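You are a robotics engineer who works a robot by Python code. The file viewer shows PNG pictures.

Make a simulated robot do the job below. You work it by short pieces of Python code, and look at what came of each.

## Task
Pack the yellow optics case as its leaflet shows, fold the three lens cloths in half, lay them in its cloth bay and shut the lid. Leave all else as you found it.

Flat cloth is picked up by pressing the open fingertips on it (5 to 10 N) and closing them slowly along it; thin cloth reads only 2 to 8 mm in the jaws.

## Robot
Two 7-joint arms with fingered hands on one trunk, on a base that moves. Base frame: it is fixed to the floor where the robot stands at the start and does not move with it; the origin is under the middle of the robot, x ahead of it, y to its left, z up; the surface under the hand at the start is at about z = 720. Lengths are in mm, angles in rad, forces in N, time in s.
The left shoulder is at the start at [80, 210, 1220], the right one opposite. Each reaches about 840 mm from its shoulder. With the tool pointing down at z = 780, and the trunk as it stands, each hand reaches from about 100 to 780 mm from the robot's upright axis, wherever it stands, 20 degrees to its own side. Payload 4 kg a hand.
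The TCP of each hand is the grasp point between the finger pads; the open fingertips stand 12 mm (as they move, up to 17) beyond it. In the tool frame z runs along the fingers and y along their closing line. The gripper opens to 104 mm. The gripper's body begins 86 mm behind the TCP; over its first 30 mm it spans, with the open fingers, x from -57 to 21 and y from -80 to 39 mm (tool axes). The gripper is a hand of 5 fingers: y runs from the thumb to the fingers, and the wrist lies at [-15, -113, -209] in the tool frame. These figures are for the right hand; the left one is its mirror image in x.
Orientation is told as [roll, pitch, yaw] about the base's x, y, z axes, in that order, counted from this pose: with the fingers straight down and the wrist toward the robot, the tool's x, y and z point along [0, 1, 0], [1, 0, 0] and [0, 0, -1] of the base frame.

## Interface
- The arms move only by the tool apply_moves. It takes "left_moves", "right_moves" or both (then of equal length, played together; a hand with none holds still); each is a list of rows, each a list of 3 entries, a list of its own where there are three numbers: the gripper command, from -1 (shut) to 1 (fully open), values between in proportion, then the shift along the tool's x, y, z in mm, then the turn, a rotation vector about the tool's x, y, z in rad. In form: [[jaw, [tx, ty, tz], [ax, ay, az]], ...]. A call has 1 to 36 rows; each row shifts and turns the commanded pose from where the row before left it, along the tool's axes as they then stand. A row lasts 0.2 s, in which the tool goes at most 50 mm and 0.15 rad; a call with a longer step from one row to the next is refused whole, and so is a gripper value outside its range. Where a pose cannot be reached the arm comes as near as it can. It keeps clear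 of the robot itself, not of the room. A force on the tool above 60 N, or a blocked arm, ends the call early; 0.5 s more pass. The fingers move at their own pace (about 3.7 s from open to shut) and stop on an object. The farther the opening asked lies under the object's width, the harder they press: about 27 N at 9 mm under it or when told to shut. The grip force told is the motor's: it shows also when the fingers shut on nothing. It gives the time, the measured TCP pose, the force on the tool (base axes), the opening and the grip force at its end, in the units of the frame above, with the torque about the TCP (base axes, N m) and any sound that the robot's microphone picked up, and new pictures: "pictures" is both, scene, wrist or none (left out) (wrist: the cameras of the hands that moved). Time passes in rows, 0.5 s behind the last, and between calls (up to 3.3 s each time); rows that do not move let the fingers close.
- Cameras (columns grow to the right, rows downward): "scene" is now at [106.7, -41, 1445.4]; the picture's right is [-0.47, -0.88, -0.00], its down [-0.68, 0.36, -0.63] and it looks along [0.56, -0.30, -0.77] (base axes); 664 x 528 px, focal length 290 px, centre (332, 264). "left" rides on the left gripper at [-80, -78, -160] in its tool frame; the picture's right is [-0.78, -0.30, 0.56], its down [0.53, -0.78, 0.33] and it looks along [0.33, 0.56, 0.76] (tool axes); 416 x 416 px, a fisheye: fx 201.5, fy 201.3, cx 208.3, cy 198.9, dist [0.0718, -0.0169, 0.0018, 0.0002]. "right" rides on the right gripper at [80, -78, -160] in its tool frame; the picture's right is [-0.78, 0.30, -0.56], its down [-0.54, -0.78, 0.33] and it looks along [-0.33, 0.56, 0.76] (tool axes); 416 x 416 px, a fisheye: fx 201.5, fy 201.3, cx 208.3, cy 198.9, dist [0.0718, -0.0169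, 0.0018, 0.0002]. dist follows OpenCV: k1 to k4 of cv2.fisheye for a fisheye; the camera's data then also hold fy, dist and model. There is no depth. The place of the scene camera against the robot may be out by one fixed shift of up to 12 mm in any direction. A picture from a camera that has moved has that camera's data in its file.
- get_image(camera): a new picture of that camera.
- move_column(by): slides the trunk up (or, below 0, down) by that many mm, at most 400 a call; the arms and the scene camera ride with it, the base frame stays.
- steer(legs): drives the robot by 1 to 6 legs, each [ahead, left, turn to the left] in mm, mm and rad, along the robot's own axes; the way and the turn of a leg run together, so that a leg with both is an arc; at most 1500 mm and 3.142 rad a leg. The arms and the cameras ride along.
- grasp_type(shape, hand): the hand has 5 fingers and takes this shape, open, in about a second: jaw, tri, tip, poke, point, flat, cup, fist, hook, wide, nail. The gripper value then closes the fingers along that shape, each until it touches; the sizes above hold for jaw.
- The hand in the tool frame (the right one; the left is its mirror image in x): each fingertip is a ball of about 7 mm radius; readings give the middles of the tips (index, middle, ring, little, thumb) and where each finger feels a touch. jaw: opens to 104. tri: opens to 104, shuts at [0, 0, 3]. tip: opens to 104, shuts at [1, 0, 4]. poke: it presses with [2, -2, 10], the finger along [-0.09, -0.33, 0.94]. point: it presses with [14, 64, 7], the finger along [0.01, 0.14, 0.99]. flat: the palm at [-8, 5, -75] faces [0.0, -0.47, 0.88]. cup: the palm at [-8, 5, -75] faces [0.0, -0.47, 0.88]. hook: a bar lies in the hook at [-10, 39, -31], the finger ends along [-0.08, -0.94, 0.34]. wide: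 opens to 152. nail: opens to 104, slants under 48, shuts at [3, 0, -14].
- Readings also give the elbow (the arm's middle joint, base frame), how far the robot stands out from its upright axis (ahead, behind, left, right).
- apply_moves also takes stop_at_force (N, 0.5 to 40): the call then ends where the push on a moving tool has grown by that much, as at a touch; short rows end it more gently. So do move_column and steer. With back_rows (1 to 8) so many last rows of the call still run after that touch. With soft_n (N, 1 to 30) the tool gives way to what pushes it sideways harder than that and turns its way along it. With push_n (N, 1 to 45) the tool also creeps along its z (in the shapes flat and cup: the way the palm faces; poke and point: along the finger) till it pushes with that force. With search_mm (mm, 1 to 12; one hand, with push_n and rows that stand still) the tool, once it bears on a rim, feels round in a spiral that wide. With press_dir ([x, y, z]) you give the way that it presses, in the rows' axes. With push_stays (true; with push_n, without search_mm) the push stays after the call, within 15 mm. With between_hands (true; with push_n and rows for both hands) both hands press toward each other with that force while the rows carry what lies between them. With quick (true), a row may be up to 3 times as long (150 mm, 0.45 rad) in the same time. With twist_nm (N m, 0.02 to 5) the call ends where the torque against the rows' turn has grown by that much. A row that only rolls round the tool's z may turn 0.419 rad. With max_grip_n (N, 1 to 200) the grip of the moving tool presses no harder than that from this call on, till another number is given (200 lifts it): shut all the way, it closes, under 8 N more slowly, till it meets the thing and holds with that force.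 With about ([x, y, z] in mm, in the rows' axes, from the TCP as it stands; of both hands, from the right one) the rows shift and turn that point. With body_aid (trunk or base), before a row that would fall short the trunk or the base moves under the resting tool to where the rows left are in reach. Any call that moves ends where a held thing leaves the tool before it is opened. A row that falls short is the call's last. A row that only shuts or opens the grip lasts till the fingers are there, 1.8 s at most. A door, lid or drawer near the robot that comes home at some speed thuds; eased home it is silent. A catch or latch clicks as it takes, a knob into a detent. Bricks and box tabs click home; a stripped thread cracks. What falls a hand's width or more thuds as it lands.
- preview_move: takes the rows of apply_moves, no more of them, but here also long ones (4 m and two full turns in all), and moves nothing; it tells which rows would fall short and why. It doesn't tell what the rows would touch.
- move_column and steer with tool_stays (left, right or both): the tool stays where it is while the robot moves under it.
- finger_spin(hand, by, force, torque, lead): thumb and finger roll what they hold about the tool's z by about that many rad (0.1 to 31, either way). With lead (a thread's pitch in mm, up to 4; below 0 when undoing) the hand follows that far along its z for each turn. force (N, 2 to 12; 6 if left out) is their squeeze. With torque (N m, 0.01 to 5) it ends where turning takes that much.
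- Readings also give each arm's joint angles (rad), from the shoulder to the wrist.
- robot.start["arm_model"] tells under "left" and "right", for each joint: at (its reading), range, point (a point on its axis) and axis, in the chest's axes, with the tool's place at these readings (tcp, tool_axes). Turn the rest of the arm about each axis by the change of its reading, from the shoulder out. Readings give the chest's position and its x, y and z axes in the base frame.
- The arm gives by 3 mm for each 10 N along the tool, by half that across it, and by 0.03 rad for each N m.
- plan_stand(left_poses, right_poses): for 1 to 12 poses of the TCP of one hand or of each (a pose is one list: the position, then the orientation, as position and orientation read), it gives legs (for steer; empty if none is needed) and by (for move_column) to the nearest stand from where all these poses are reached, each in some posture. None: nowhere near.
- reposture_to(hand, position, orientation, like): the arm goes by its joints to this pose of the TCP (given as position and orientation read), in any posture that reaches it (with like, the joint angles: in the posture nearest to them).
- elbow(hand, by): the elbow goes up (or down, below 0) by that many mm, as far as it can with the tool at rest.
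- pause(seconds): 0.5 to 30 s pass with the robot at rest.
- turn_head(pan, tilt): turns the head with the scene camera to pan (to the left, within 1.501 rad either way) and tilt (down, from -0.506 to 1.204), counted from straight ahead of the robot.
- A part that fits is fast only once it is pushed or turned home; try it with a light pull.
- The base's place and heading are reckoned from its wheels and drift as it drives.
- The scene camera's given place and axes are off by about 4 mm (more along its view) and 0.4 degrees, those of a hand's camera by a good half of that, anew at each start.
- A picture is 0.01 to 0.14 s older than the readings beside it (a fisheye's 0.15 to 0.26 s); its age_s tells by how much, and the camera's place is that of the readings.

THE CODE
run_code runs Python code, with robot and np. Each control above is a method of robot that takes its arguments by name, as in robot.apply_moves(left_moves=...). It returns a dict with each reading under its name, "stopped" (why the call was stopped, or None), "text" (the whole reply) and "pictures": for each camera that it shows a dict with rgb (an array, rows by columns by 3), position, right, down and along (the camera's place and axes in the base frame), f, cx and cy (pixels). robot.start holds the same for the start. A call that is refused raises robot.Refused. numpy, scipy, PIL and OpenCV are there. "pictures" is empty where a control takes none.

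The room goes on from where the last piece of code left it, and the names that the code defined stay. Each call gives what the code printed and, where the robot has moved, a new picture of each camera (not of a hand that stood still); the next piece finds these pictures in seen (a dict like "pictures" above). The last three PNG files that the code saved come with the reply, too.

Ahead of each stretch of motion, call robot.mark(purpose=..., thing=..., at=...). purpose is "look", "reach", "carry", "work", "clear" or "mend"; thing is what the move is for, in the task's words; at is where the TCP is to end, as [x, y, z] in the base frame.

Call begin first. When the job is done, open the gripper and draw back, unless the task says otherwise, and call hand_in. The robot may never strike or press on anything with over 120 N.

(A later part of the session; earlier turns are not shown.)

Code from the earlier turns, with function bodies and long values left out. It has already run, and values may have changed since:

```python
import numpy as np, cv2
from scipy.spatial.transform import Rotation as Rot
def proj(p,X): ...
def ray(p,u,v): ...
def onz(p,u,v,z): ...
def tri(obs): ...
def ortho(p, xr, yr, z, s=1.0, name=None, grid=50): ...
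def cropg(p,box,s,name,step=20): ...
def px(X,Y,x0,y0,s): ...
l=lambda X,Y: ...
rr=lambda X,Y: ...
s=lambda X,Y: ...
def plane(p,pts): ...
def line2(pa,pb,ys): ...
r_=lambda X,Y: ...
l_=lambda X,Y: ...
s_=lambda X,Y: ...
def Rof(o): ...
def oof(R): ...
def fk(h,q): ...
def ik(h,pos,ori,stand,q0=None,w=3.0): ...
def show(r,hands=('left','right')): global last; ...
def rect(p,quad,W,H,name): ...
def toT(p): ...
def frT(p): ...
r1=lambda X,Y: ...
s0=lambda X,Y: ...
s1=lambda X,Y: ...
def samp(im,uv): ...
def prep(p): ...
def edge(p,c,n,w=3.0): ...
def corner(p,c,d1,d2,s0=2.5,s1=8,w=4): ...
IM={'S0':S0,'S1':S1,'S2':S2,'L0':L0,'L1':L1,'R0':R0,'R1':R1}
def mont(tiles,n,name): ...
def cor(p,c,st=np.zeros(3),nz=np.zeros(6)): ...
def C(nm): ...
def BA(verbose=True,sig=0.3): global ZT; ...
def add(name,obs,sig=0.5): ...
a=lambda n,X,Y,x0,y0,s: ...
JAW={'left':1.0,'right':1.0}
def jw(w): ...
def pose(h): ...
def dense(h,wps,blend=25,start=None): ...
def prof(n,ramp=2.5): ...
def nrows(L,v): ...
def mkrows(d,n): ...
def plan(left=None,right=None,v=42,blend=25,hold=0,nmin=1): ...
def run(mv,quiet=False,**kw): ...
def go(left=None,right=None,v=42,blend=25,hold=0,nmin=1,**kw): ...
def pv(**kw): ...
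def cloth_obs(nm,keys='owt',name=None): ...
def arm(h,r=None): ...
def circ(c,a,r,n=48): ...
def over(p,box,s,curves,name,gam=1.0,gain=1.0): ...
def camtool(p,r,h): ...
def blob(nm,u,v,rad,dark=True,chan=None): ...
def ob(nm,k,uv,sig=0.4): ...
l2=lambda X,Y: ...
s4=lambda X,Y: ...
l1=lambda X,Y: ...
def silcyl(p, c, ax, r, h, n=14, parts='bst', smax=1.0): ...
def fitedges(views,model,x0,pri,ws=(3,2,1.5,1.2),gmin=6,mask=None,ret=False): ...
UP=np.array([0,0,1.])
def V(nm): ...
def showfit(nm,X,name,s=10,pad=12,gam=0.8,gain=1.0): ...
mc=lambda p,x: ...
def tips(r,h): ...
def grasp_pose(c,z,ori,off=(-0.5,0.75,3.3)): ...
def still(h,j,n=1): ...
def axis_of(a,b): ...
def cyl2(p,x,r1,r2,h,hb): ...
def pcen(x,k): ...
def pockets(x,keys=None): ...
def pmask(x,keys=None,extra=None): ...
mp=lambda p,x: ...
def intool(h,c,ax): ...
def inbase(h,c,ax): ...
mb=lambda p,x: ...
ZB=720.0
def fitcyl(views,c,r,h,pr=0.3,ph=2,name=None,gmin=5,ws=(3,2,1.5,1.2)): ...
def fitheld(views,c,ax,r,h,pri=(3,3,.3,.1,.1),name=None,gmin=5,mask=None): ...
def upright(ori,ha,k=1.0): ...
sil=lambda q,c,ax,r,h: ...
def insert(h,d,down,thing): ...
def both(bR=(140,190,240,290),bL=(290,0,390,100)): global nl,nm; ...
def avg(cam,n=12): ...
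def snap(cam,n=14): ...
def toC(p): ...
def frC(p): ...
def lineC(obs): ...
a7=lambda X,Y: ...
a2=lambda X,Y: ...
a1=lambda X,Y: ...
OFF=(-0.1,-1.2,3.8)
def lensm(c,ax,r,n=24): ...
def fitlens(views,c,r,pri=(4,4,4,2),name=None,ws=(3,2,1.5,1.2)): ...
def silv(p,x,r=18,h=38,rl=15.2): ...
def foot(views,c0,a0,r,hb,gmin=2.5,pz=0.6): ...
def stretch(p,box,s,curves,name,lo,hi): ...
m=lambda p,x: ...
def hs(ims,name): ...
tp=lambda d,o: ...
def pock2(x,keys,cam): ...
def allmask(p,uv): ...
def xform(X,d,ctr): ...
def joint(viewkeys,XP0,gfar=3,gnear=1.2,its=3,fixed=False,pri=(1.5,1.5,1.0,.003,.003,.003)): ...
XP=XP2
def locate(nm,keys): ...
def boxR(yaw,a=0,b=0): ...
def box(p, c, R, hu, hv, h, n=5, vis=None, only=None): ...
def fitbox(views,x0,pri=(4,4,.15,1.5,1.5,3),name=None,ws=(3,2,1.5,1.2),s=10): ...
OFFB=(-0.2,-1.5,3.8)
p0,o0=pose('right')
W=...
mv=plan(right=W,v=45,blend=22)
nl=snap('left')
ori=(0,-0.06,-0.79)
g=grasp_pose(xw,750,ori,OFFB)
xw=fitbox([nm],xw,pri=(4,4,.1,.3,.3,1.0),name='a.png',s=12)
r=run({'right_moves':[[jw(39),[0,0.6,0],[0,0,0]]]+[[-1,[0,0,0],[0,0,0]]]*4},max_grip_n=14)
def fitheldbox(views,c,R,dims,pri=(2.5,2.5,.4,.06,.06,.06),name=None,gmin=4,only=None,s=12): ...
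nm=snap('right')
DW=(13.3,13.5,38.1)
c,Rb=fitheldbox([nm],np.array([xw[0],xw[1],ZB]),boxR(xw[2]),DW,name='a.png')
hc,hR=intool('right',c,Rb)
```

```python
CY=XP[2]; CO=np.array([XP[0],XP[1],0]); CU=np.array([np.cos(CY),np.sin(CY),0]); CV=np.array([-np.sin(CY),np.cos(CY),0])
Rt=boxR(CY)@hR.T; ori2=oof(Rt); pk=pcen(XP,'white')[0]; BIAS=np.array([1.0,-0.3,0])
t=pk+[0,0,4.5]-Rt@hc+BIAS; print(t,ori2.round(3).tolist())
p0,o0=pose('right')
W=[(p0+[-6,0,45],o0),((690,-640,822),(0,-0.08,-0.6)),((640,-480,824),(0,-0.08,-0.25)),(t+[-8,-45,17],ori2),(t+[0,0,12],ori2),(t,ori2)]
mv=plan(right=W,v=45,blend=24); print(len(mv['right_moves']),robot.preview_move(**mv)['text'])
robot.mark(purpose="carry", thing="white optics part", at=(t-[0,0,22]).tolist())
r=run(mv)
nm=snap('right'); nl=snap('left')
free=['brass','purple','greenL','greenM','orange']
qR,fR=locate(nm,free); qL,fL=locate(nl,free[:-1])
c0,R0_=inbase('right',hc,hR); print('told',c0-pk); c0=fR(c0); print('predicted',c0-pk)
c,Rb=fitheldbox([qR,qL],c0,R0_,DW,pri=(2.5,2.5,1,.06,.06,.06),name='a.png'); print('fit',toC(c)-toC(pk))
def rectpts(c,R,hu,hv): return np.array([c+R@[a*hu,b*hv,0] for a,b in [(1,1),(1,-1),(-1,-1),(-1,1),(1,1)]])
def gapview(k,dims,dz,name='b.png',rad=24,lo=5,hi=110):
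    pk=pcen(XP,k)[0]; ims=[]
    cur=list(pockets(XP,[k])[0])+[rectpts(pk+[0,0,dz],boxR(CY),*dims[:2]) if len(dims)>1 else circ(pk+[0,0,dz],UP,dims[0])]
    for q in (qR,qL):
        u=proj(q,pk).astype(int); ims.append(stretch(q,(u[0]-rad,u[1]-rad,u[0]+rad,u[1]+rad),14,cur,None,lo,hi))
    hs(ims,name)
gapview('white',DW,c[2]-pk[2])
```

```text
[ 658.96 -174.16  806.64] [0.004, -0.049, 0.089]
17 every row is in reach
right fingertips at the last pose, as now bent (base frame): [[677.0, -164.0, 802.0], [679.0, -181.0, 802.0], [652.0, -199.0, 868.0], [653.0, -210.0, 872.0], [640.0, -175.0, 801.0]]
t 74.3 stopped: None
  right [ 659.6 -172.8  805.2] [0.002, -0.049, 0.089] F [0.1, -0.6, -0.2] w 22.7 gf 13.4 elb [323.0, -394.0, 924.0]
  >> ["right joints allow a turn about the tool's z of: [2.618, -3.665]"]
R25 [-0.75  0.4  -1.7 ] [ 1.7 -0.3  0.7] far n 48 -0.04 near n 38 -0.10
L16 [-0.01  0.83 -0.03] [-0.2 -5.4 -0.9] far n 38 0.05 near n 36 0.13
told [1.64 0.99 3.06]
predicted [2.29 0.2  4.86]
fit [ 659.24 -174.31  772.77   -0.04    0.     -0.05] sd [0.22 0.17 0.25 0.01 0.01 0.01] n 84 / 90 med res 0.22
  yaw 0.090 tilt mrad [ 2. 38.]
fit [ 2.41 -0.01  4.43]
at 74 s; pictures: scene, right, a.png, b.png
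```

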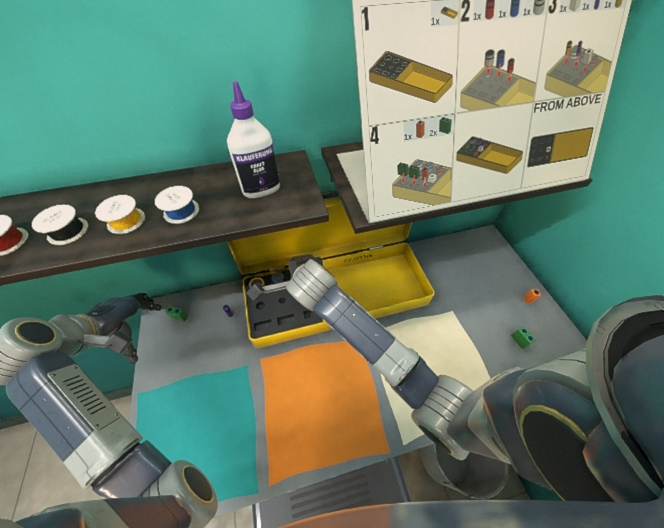

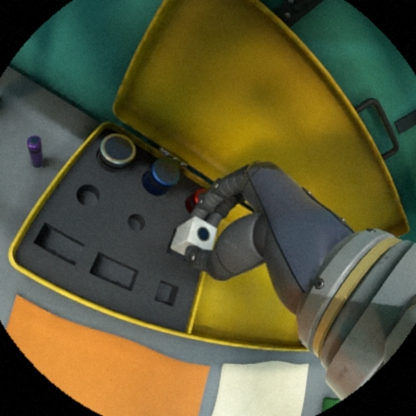

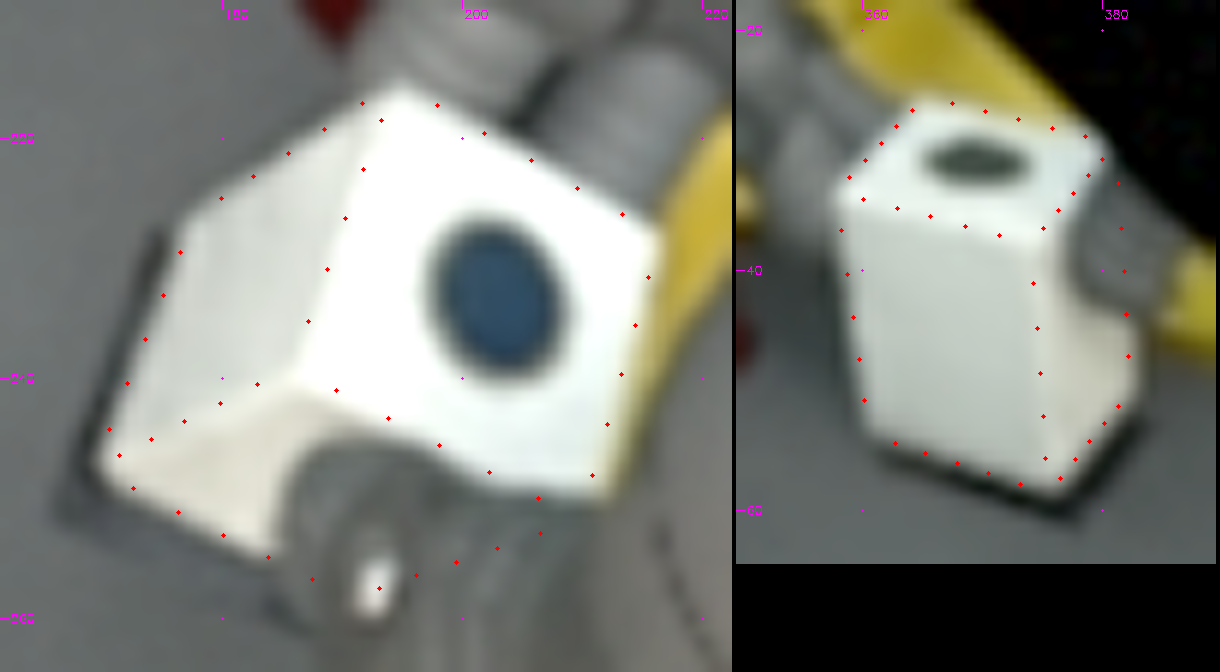

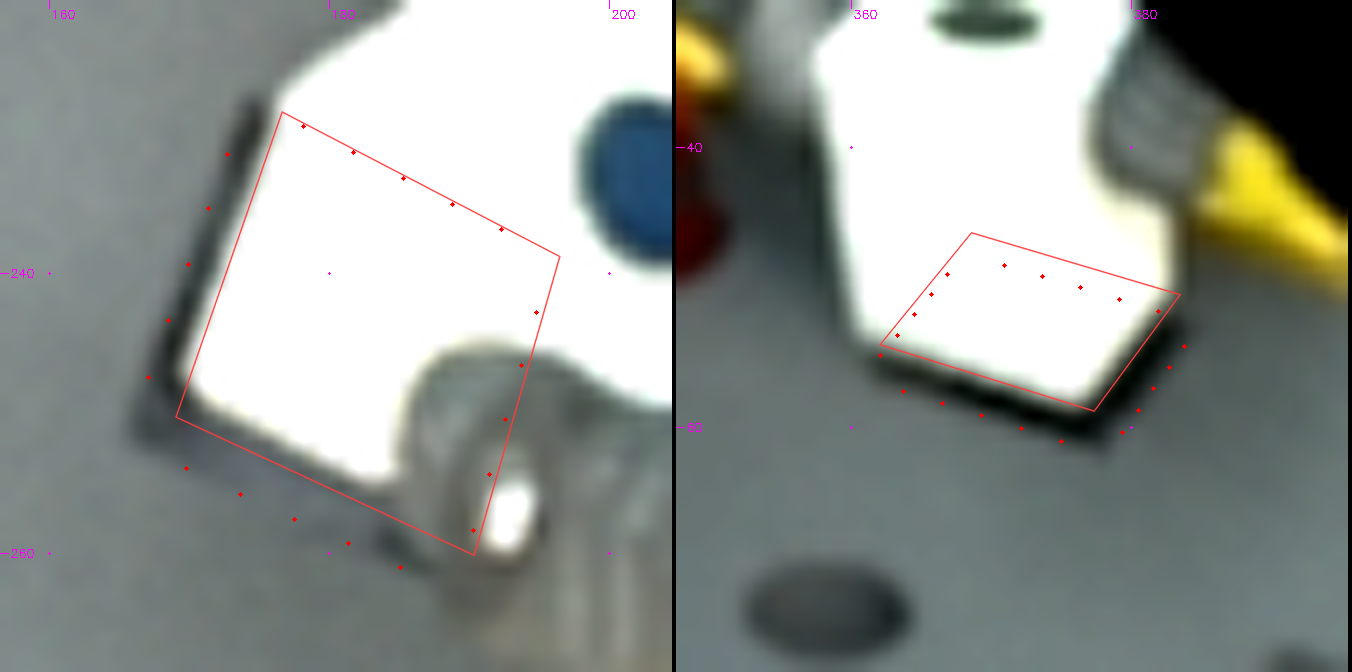

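```python
def seat(h,c,pk,rot,thing,extra=2.5):
    # c: measured foot (pocket frame); rot: small rotation to apply about the foot
    p0,o0=pose(h); R=Rof(o0); f0=p0+R@hc; R1=Rot.from_rotvec(rot).as_matrix()@R; o1=oof(R1)
    d=pk-c; hgt=-d[2]
    t1=f0+[d[0],d[1],-max(0,hgt-3)]-R1@hc; t2=f0+[d[0],d[1],d[2]-17.5-extra]-R1@hc
    robot.mark(purpose="carry", thing=thing, at=(t2+[0,0,extra]).tolist())
    r=go(**{h:[(t1,o1),(t2,o1)]},v=5,blend=0,stop_at_force=5)
    w=inbase(h,hc,UP)[0]-f0; print('foot went',w,'depth',-(hgt+w[2])); return r
r=seat('right',c-0.15*CU,pk,[0.015,0,0.025],'white optics part'); both(bL=(316,10,416,110))
```

```text
t 75.9 stopped: stopped in row 5 (right hand): the force on the tool changed by as much as was asked; the commanded pose now lies on the row's line, as far along as the tool got
  right [ 657.8 -173.9  802.5] [0.016, -0.054, 0.108] F [0.3, 0.0, -1.1] w 22.5 gf 14.0 elb [316.0, -396.0, 923.0]
  >> ["right joints allow a turn about the tool's z of: [2.618, -3.665]", "stopped in row 5 (right hand): the force on the tool changed by as much as was asked; the commanded pose now lies on the row's line, as far along as the tool got"]
foot went [-1.67 -0.63 -2.71] depth -1.7203660587910008
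at 76 s; pictures: scene, a.png
```

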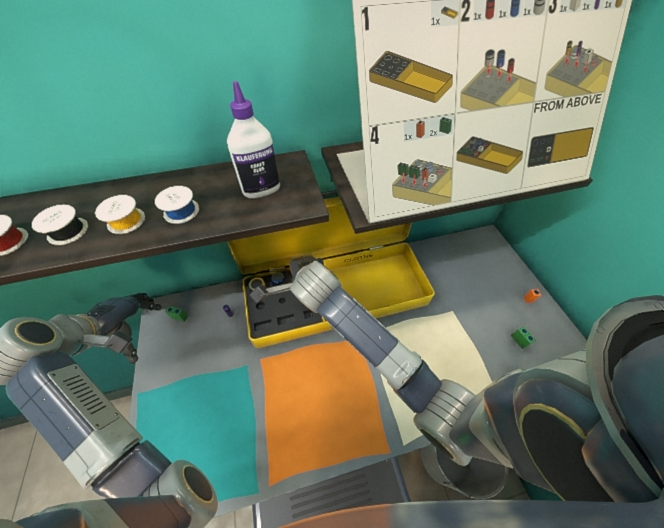

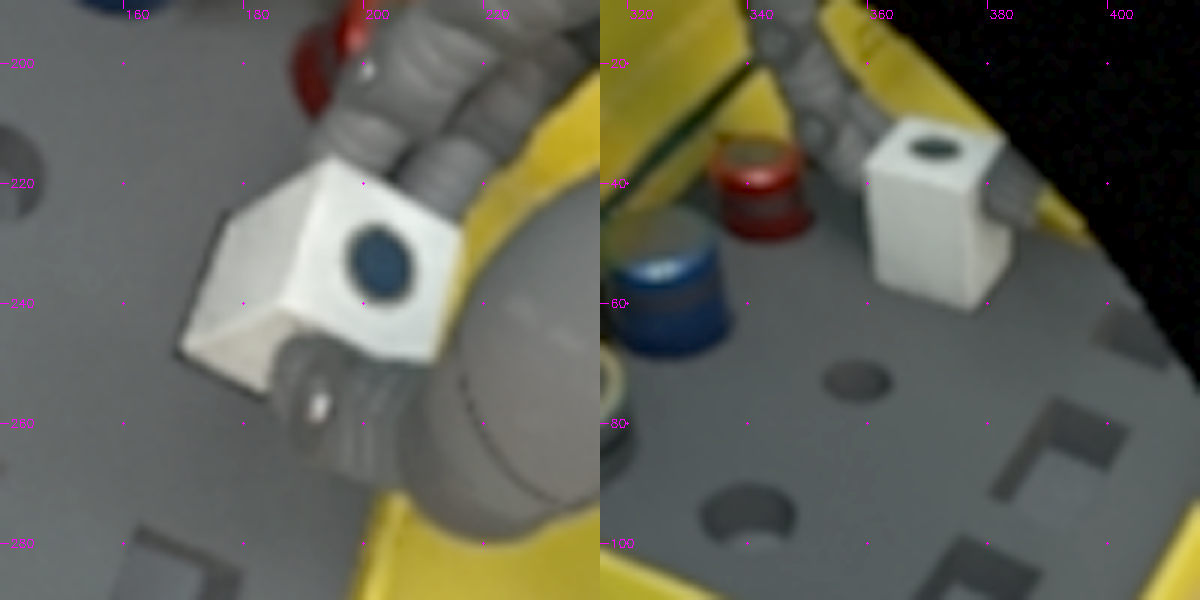

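```python
qR,fR=locate(nm,free); qL,fL=locate(nl,free[:-1])
c0,R0_=inbase('right',hc,hR); print('told',c0-pk); c0=fR(c0); print('predicted',c0-pk)
c,Rb=fitheldbox([qR,qL],np.r_[c0[:2],pk[2]],R0_,DW,pri=(2.5,2.5,.5,.06,.06,.06),name='a.png'); print('fit',toC(c)-toC(pk))
gapview('white',DW,0,lo=0,hi=200)
```

```text
R26 [-0.12  0.51  0.07] [-1.3 -0.4 -0.3] far n 47 -0.05 near n 42 -0.06
L17 [0.16 1.29 0.09] [-0.8 -6.2 -2. ] far n 38 0.02 near n 37 0.15
told [-0.02  0.35  0.35]
predicted [0.04 0.12 0.15]
fit [ 657.19 -174.54  768.08   -0.03   -0.02    0.03] sd [0.22 0.21 0.28 0.01 0.   0.01] n 78 / 90 med res 0.27
  yaw 0.182 tilt mrad [-21.  15.]
fit [ 0.34  0.04 -0.25]
at 76 s; pictures: a.png, b.png
```

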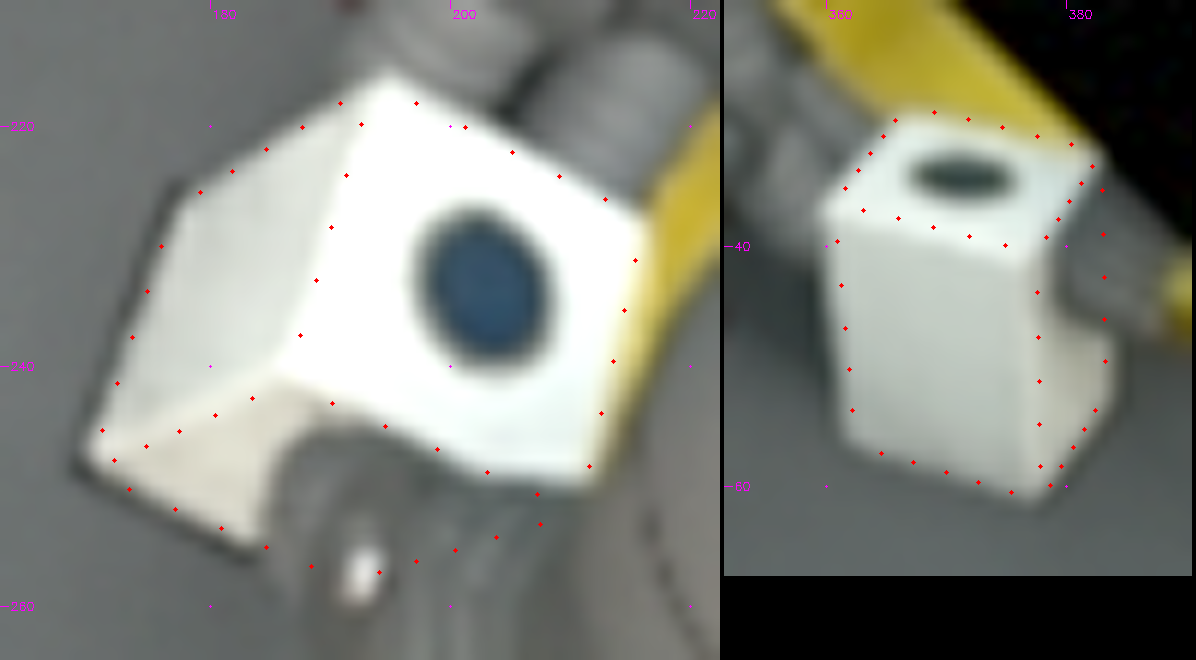

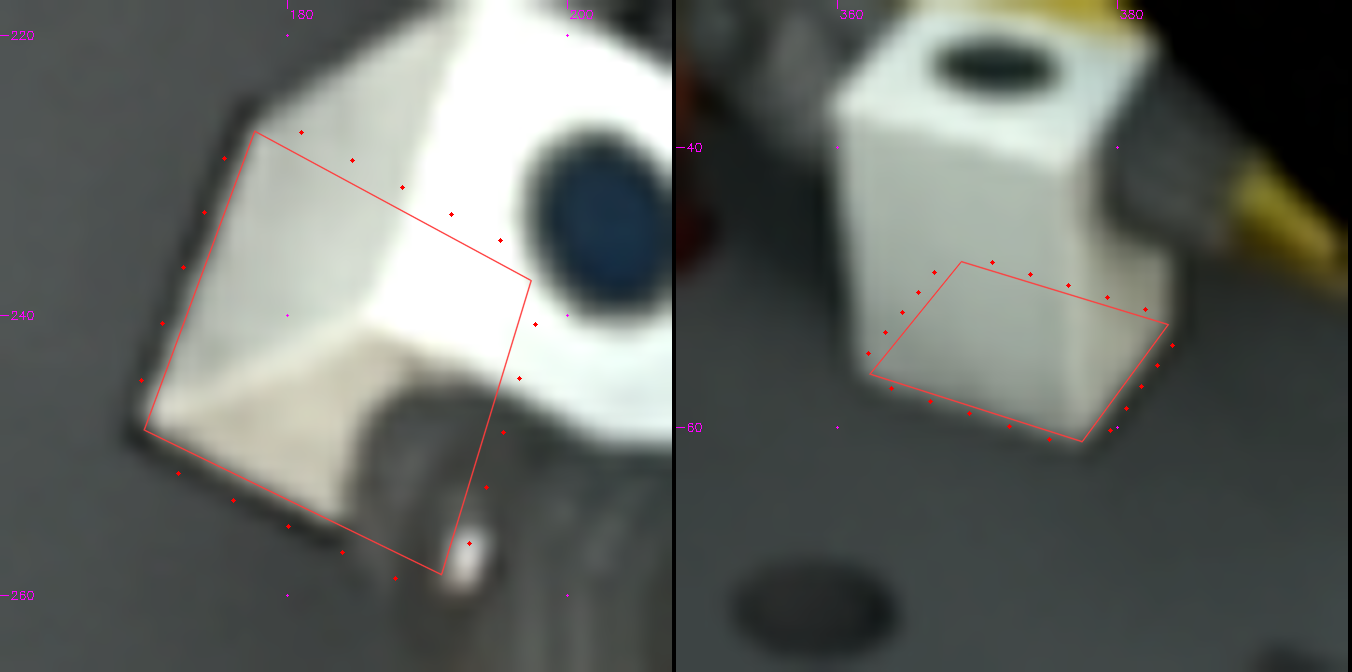

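```python
def nudge(h,d,thing,down=20.5,purpose='mend',lift=0.8):
    p0,o0=pose(h); d=np.array([d[0],d[1],0.])
    robot.mark(purpose=purpose, thing=thing, at=(p0+d+[0,0,-down+3]).tolist())
    mv=plan(**{h:[(p0+d+[0,0,lift],o0)]},v=5,blend=0,nmin=2,hold=0)[h+'_moves']
    R=Rof(o0); n=int(np.ceil((down+lift)/4.5)); mv+=[[JAW[h],(R.T@[0,0,-(down+lift)*w]).tolist(),[0,0,0]] for w in np.diff(prof(n+2,2))]
    r=run({h+'_moves':mv},stop_at_force=5); print('went',pose(h)[0]-p0); return r
r=nudge('right',-1.0*CU,'white optics part'); both(bL=(316,10,416,110))
```

```text
t 78.5 stopped: stopped in row 9 (right hand): the force on the tool changed by as much as was asked; the commanded pose now lies on the row's line, as far along as the tool got
  right [ 656.1 -174.3  786.1] [0.018, -0.045, 0.108] F [-0.4, 0.3, 0.4] w 22.5 gf 13.8 elb [311.0, -397.0, 922.0]
  >> ["right joints allow a turn about the tool's z of: [2.618, -3.491]", "stopped in row 9 (right hand): the force on the tool changed by as much as was asked; the commanded pose now lies on the row's line, as far along as the tool got"]
went [ -1.7  -0.4 -16.4]
at 78 s; pictures: scene, right, a.png
```

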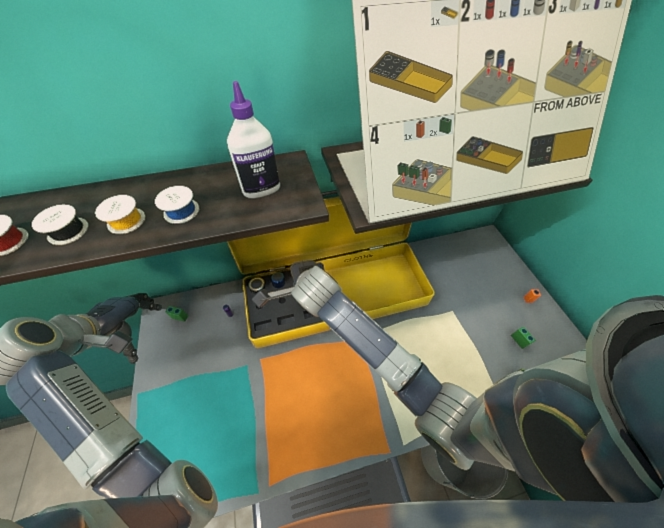

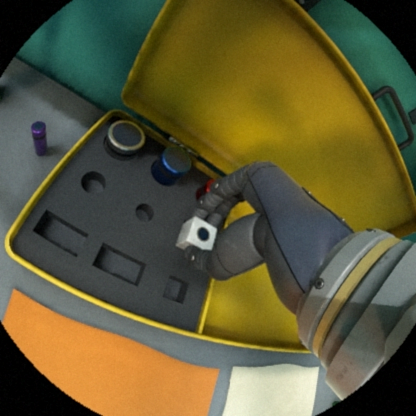

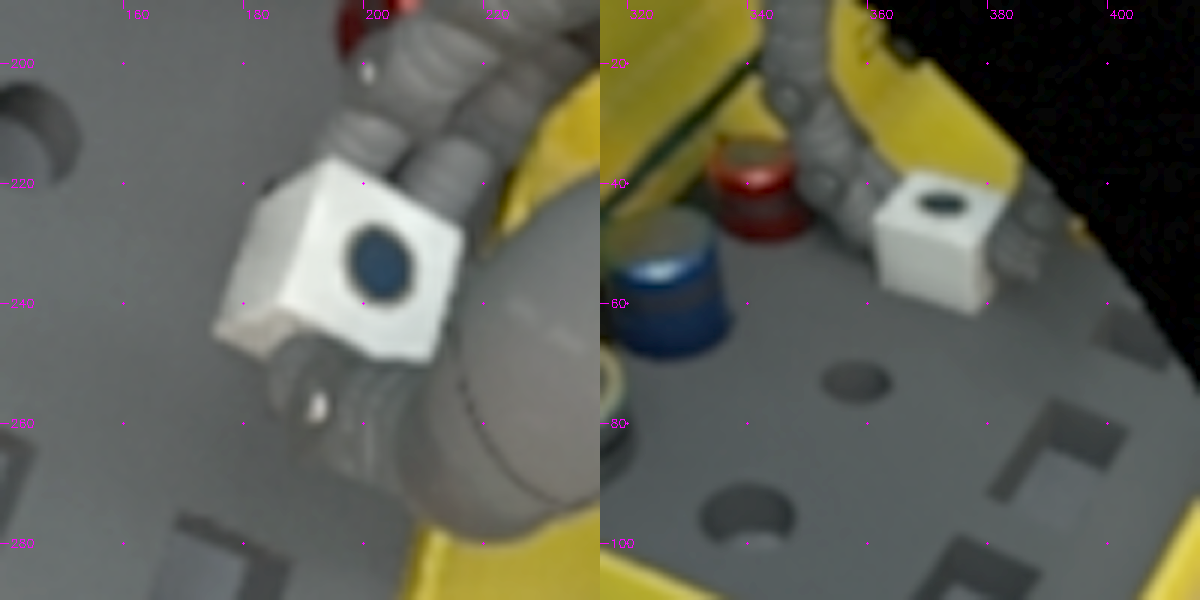

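```python
p0,o0=pose('right')
robot.mark(purpose="clear", thing="white optics part", at=(p0+[0,0,30]).tolist())
r=run(still('right',jw(35),1))
robot.mark(purpose="reach", thing="purple optics part", at=[651,26,760])
r=robot.grasp_type(shape='tri',hand='left'); show(r,['left']); print(r['left_fingertips']); JAW['left']=1.0
xp_=fitcyl([nl,'R20','R25','S5'],[651,26],7.8,45,pr=0.7,name='a.png')
lb=fitlens(['R3','R1'],[400.5,-652,763],7,name='b.png'); 
xbr=fitcyl(['R3'],lb,10,lb[2]-ZB,pr=.3,ph=.5,name='c.png',ws=(1.5,1.2))
```

```text
t 80.0 stopped: None
  right [ 656.  -174.3  786. ] [0.018, -0.045, 0.108] F [-0.6, 0.1, 0.1] w 34.0 gf 0.1 elb [311.0, -397.0, 922.0]
  >> ["right joints allow a turn about the tool's z of: [2.618, -3.491]"]
t 80.9 stopped: None
  left [573.8 171.1 834.9] [-0.005, -0.003, -0.152] F [-0.9, 1.0, 0.5] w 102.1 gf 0.0 elb [258.0, 20.0, 922.0]
[[-8.0, 58.1, 3.8], [9.3, 59.4, 3.9], [25.1, -7.1, -52.9], [36.5, -8.8, -56.8], [-0.1, -59.3, 1.6]]
fit [649.79  25.     8.31  42.24] sd [0.11 0.11 0.08 0.31] n 162 / 184 med res 0.31
fit [ 399.07 -655.74  754.59    6.92] sd [0.16 0.48 0.9  0.06] n 48 / 48 med res 0.11
fit [ 399.34 -655.52    9.87   34.61] sd [0.17 0.34 0.12 0.5 ] n 26 / 46 med res 0.38
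at 81 s; pictures: scene, right, a.png, b.png, c.png
```

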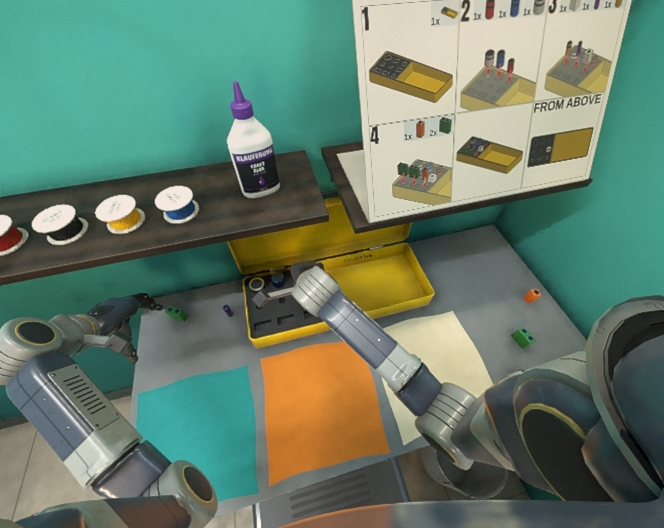

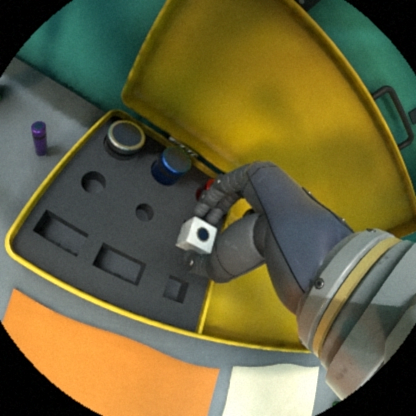

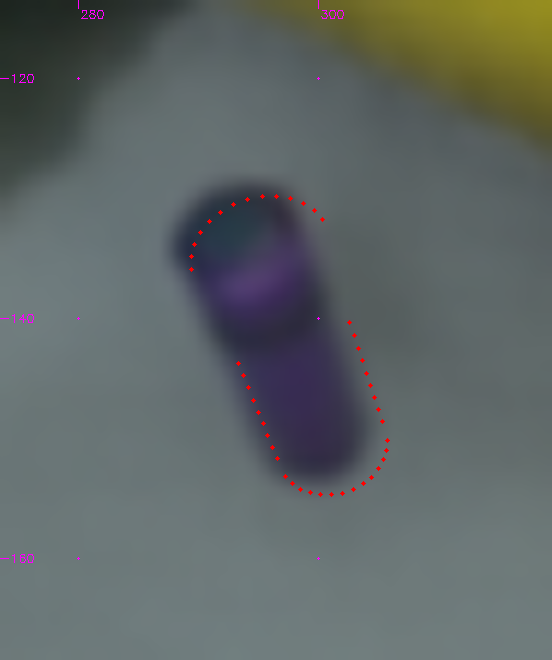

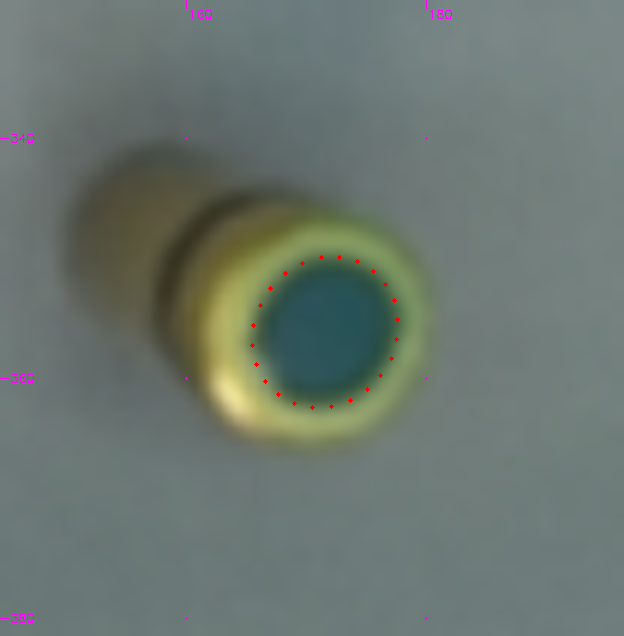

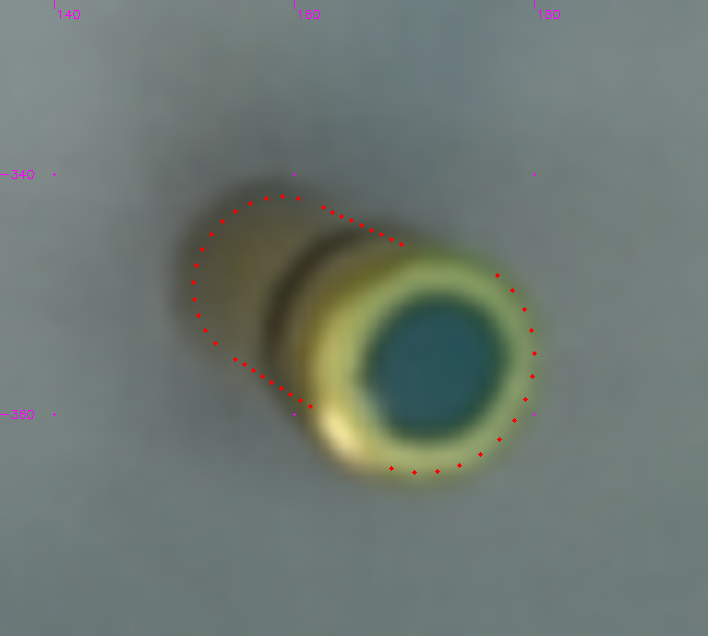

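```python
oriR=(0,-0.05,-0.5); gR=grasp_pose([400,-653],752,oriR,OFF)
OFFL=(0.3,-1.2,3.8); oriL=(0,-0.05,0.1); gL=grasp_pose(xp_,755,oriL,OFFL)
p0,o0=pose('right')
WR=[(p0+[0,0,32],o0,jw(35)),((610,-240,825),(0,-0.05,0.05),jw(38)),((450,-580,818),(0,-0.05,-0.42),jw(40)),(gR+[2,4,42],oriR,jw(40))]
WL=[((630,60,815),(0,-0.04,0.05),jw(45)),(gL+[0,2,40],oriL,jw(36))]
mv=plan(right=WR,left=WL,v=42,blend=22); print(len(mv['right_moves']),robot.preview_move(**mv)['text'])
robot.mark(purpose="reach", thing="purple and brass optics parts", at=gL.tolist())
r=run(mv)
nm=snap('right'); nl=snap('left')
xp_=fitcyl([nl],xp_,8,43,pr=0.5,name='a.png')
xbr=fitcyl([nm],[400,-653],10.3,40,pr=.4,ph=3,name='b.png',gmin=4)
print(r['left_fingertips'])
```

```text
16 every row is in reach
left fingertips at the last pose, as now bent (base frame): [[709.0, 24.0, 799.0], [709.0, 41.0, 798.0], [639.0, 50.0, 852.0], [635.0, 62.0, 856.0], [592.0, 20.0, 794.0]]
right fingertips at the last pose, as now bent (base frame): [[431.0, -655.0, 794.0], [422.0, -670.0, 794.0], [385.0, -668.0, 852.0], [378.0, -678.0, 858.0], [384.0, -639.0, 793.0]]
t 84.6 stopped: None
  left [650.8  26.  799.4] [-0.002, -0.049, 0.096] F [-0.3, 2.6, 1.9] w 34.2 gf 0.0 elb [237.0, 15.0, 920.0]
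  right [ 405.8 -651.5  797.4] [0.0, -0.056, -0.494] F [-0.2, -0.9, 0.6] w 38.8 gf 0.1 elb [105.0, -368.0, 970.0]
  >> ["left joints allow a turn about the tool's z of: [3.316, -2.967]", "right joints allow a turn about the tool's z of: [0.349, -3.491]"]
fit [652.06  25.72   8.22  42.95] sd [0.14 0.15 0.09 0.45] n 42 / 46 med res 0.09
fit [ 399.22 -653.31   10.     33.32] sd [0.14 0.22 0.14 0.62] n 41 / 46 med res 0.22
[[-9.1, 25.3, 3.5], [8.6, 24.4, 3.7], [24.9, -7.1, -55.5], [37.6, -8.0, -61.5], [0.0, -25.7, 2.5]]
at 85 s; pictures: scene, right, left, a.png, b.png
```

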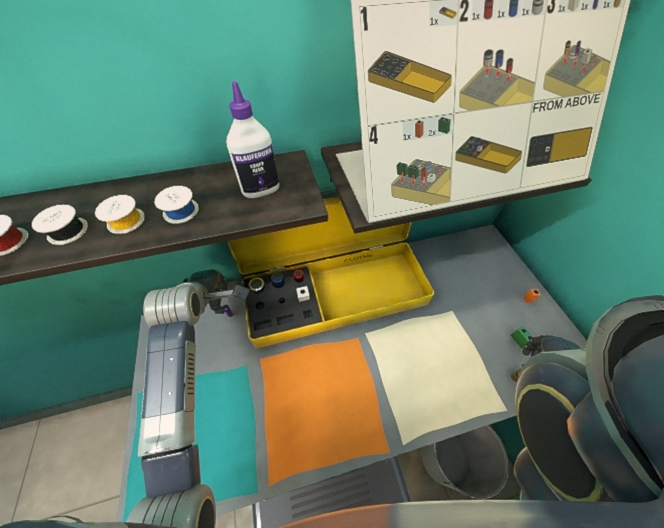

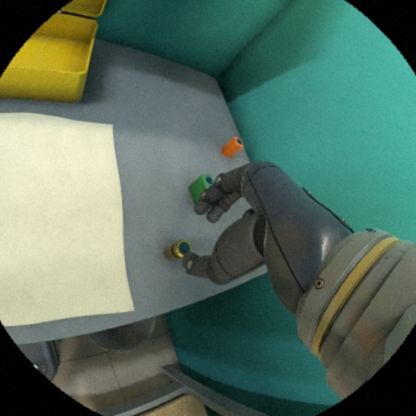

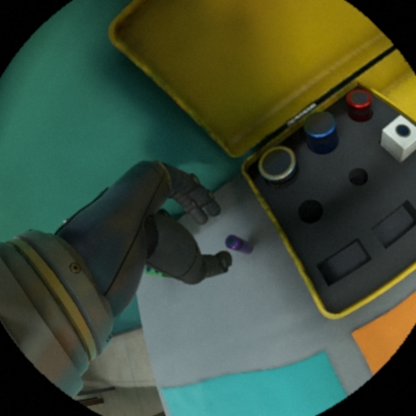

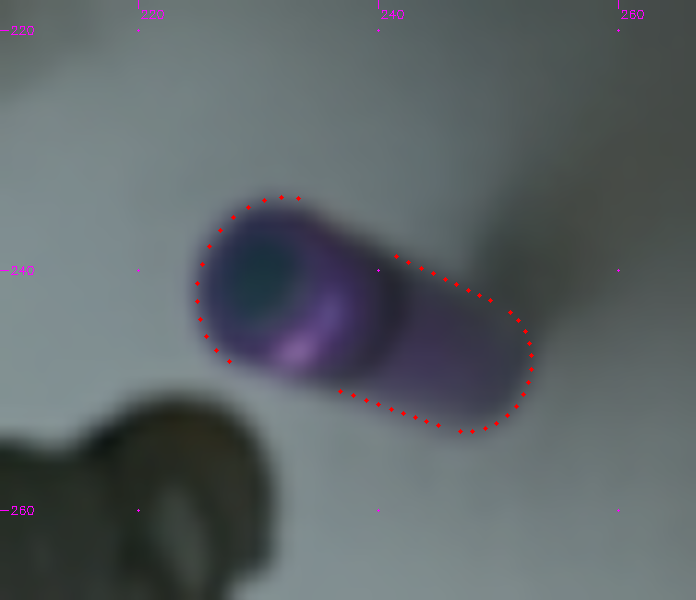

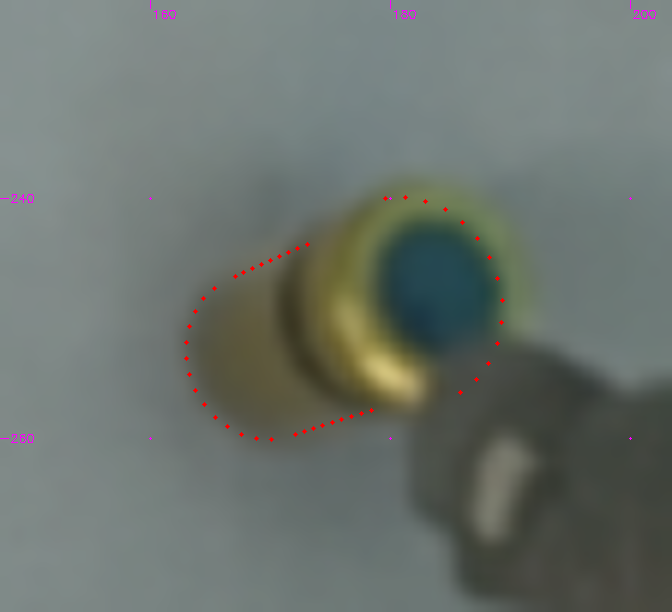

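```python
def brassm(p,x,ab=(0,0),z=None):
    ax=axis_of(*ab); c=np.array([x[0],x[1],ZB if z is None else z]); A,TA=silcyl(p,c,ax,x[2],0.55*x[3],parts='bs'); B,TB=lensm(c+ax*x[3],ax,x[4])
    return np.vstack([A,B]),np.vstack([TA,TB])
xb_=fitedges([V(nm),V('R3')],brassm,[399.5,-653.5,9.2,38,6.8],[3,3,.5,3,.5],gmin=4,ws=(2,1.5,1.2))
xb_=fitedges([V(nm)],brassm,xb_,[3,3,.2,.7,.2],gmin=4,ws=(1.5,1.2))
gR=grasp_pose(xb_,ZB+xb_[3]-8,oriR,OFF); gL=grasp_pose(xp_,755,oriL,OFFL); print(gR,gL)
robot.mark(purpose="reach", thing="purple and brass optics parts", at=gL.tolist())
r=go(right=[(gR+[0,0,22],oriR,jw(38)),(gR,oriR,jw(35))],left=[(gL+[0,0,22],oriL,jw(33)),(gL,oriL,jw(30))],v=16,blend=10)
nm=snap('right'); nl=snap('left')
xp_=fitcyl([nl],xp_,8.1,43,pr=0.3,ph=1,name='a.png'); print('L in tool',intool('left',[xp_[0],xp_[1],755],UP)[0])
xb_=fitedges([V(nm)],brassm,xb_,[3,3,.2,.7,.2],gmin=4,ws=(2.5,1.5,1.2)); print('R in tool',intool('right',[xb_[0],xb_[1],ZB+xb_[3]-8],UP)[0])
showfit(nm,brassm(V(nm),xb_)[0],'b.png',12,15)
```

```text
fit [ 399.66 -654.27    9.85   37.23    6.87] sd [0.06 0.12 0.09 0.24 0.06] n 107 / 112 med res 0.17
fit [ 399.37 -653.96    9.45   37.47    6.92] sd [0.13 0.22 0.16 0.41 0.09] n 54 / 56 med res 0.21
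[ 400.31 -654.35  753.33] [653.09  25.52 758.86]
t 85.9 stopped: None
  left [653.1  25.1 758.7] [-0.002, -0.047, 0.105] F [-0.2, 0.3, 1.2] w 29.3 gf 0.1 elb [231.0, 17.0, 920.0]
  right [ 399.3 -654.4  753. ] [-0.003, -0.045, -0.503] F [-0.1, -1.1, 0.4] w 34.6 gf 0.1 elb [105.0, -366.0, 971.0]
  >> ["left joints allow a turn about the tool's z of: [3.142, -2.967]", "right joints allow a turn about the tool's z of: [0.175, -3.491]"]
fit [651.7   26.01   8.26  42.83] sd [0.12 0.14 0.09 0.34] n 43 / 46 med res 0.13
L in tool [ 1.05 -1.47  3.63]
fit [ 398.47 -654.69   10.19   35.82    7.84] sd [0.1  0.2  0.1  0.31 0.08] n 52 / 56 med res 0.16
R in tool [-0.64 -0.82  5.15]
at 86 s; pictures: scene, right, left, a.png, b.png
```

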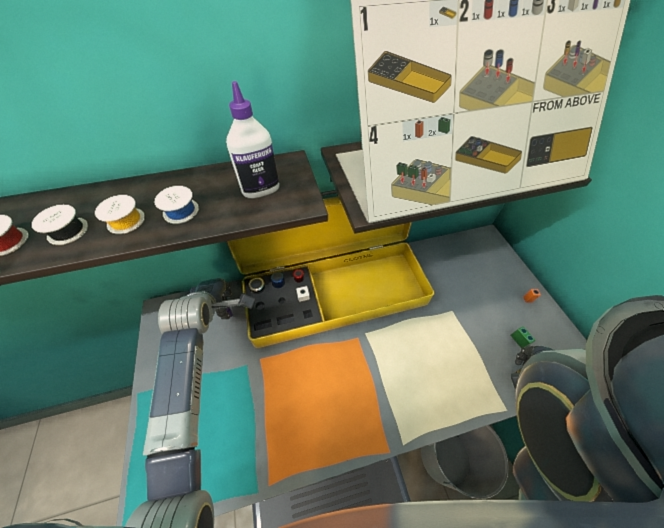

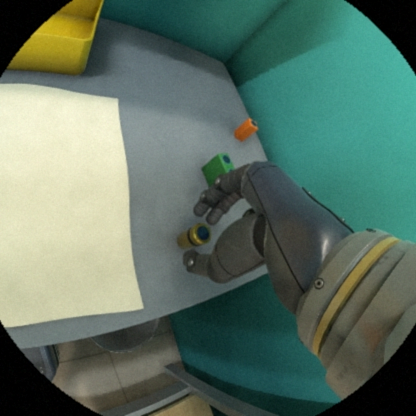

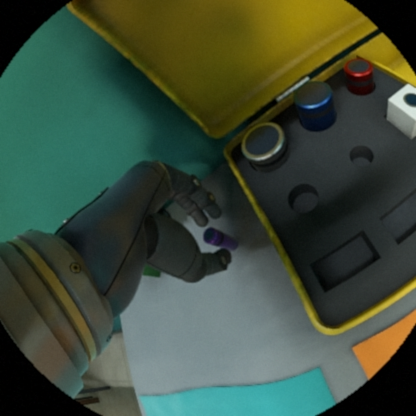

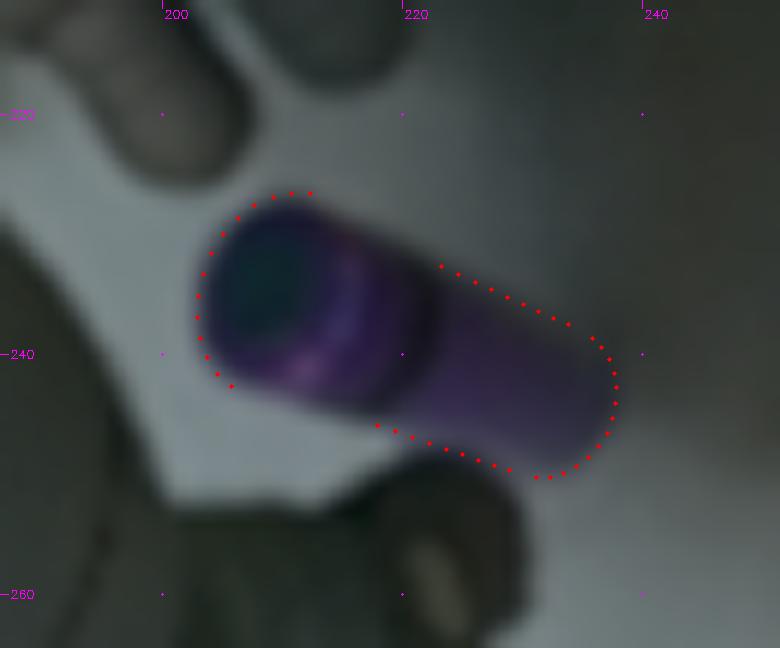

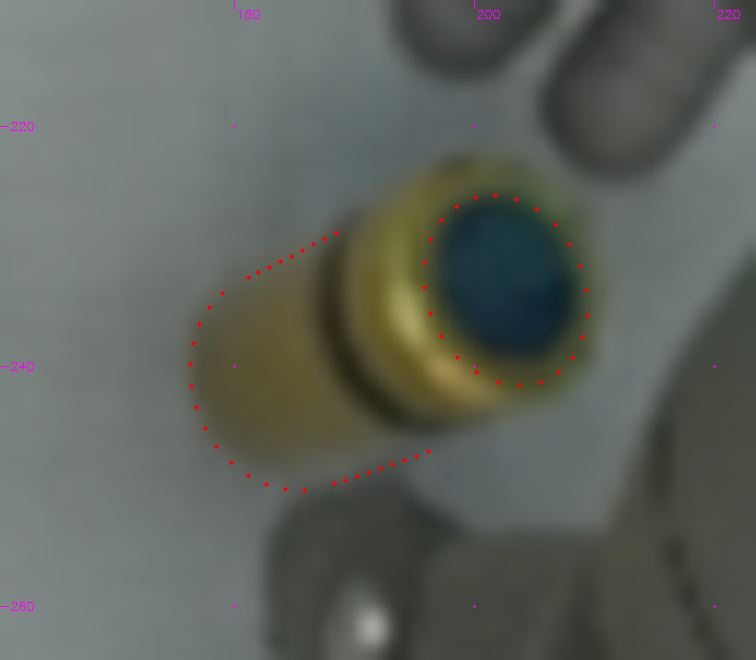

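```python
Z3=[0,0,0]
r=run({'right_moves':[[jw(32),[-0.2,1.3,0],Z3]]+[[-1,Z3,Z3]]*4,'left_moves':[[jw(27),[0.7,-0.2,0],Z3]]+[[-1,Z3,Z3]]*4},max_grip_n=11)
print(r['right_fingertips'],r['left_fingertips'])
nm=snap('right'); nl=snap('left')
cP,aP=fitheld([nl],[xp_[0],xp_[1],ZB],UP,8.1,43,name='a.png',gmin=4)
hcL,haL=intool('left',cP,aP); print(hcL,haL)
bm=lambda p,x:brassm(p,[x[0],x[1],9.2,37.5,6.9],x[3:5],x[2])
x=fitedges([V(nm)],bm,[399.6,-654.2,ZB,0,0],[2,2,.3,.06,.06],gmin=4,ws=(2,1.5,1.2)); print(x[3:]*1000)
hcR,haR=intool('right',x[:3],axis_of(*x[3:])); print(hcR,haR)
showfit(nm,bm(V(nm),x)[0],'b.png',12,15)
```

```text
t 88.5 stopped: None
  right [ 401.1 -654.9  753.5] [-0.003, -0.045, -0.503] F [-0.8, -0.3, 0.8] w 12.5 gf 9.8 elb [106.0, -367.0, 970.0]
  left [653.   26.1 758.2] [-0.002, -0.047, 0.105] F [-0.8, 0.2, 1.0] w 6.4 gf 7.8 elb [231.0, 17.0, 920.0]
  >> ["left joints allow a turn about the tool's z of: [3.142, -2.967]", "right joints allow a turn about the tool's z of: [0.349, -3.491]"]
[[9.5, 10.3, 3.6], [-9.0, 11.7, 3.9], [-25.0, -6.1, -64.2], [-37.4, -6.6, -69.9], [-0.5, -16.2, 2.7]] [[-10.0, 11.4, 4.8], [8.2, 10.5, 3.6], [24.2, -7.4, -64.6], [35.8, -6.9, -69.4], [-0.2, -11.2, 2.7]]
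fit [653.76  26.33 720.02   0.07  -0.01] sd [0.16 0.21 0.3  0.01 0.01] n 35 / 46 med res 0.19
  tilt mrad [69. -7.]
[ 0.22 -1.02 38.17] [-0.02  0.11 -0.99]
fit [ 399.39 -654.17  720.17    0.04   -0.01] sd [0.13 0.22 0.36 0.   0.01] n 50 / 56 med res 0.17
[36.83 -5.54]
[-0.08 -3.35 33.21] [ 0.01  0.08 -1.  ]
at 88 s; pictures: scene, right, left, a.png, b.png
```

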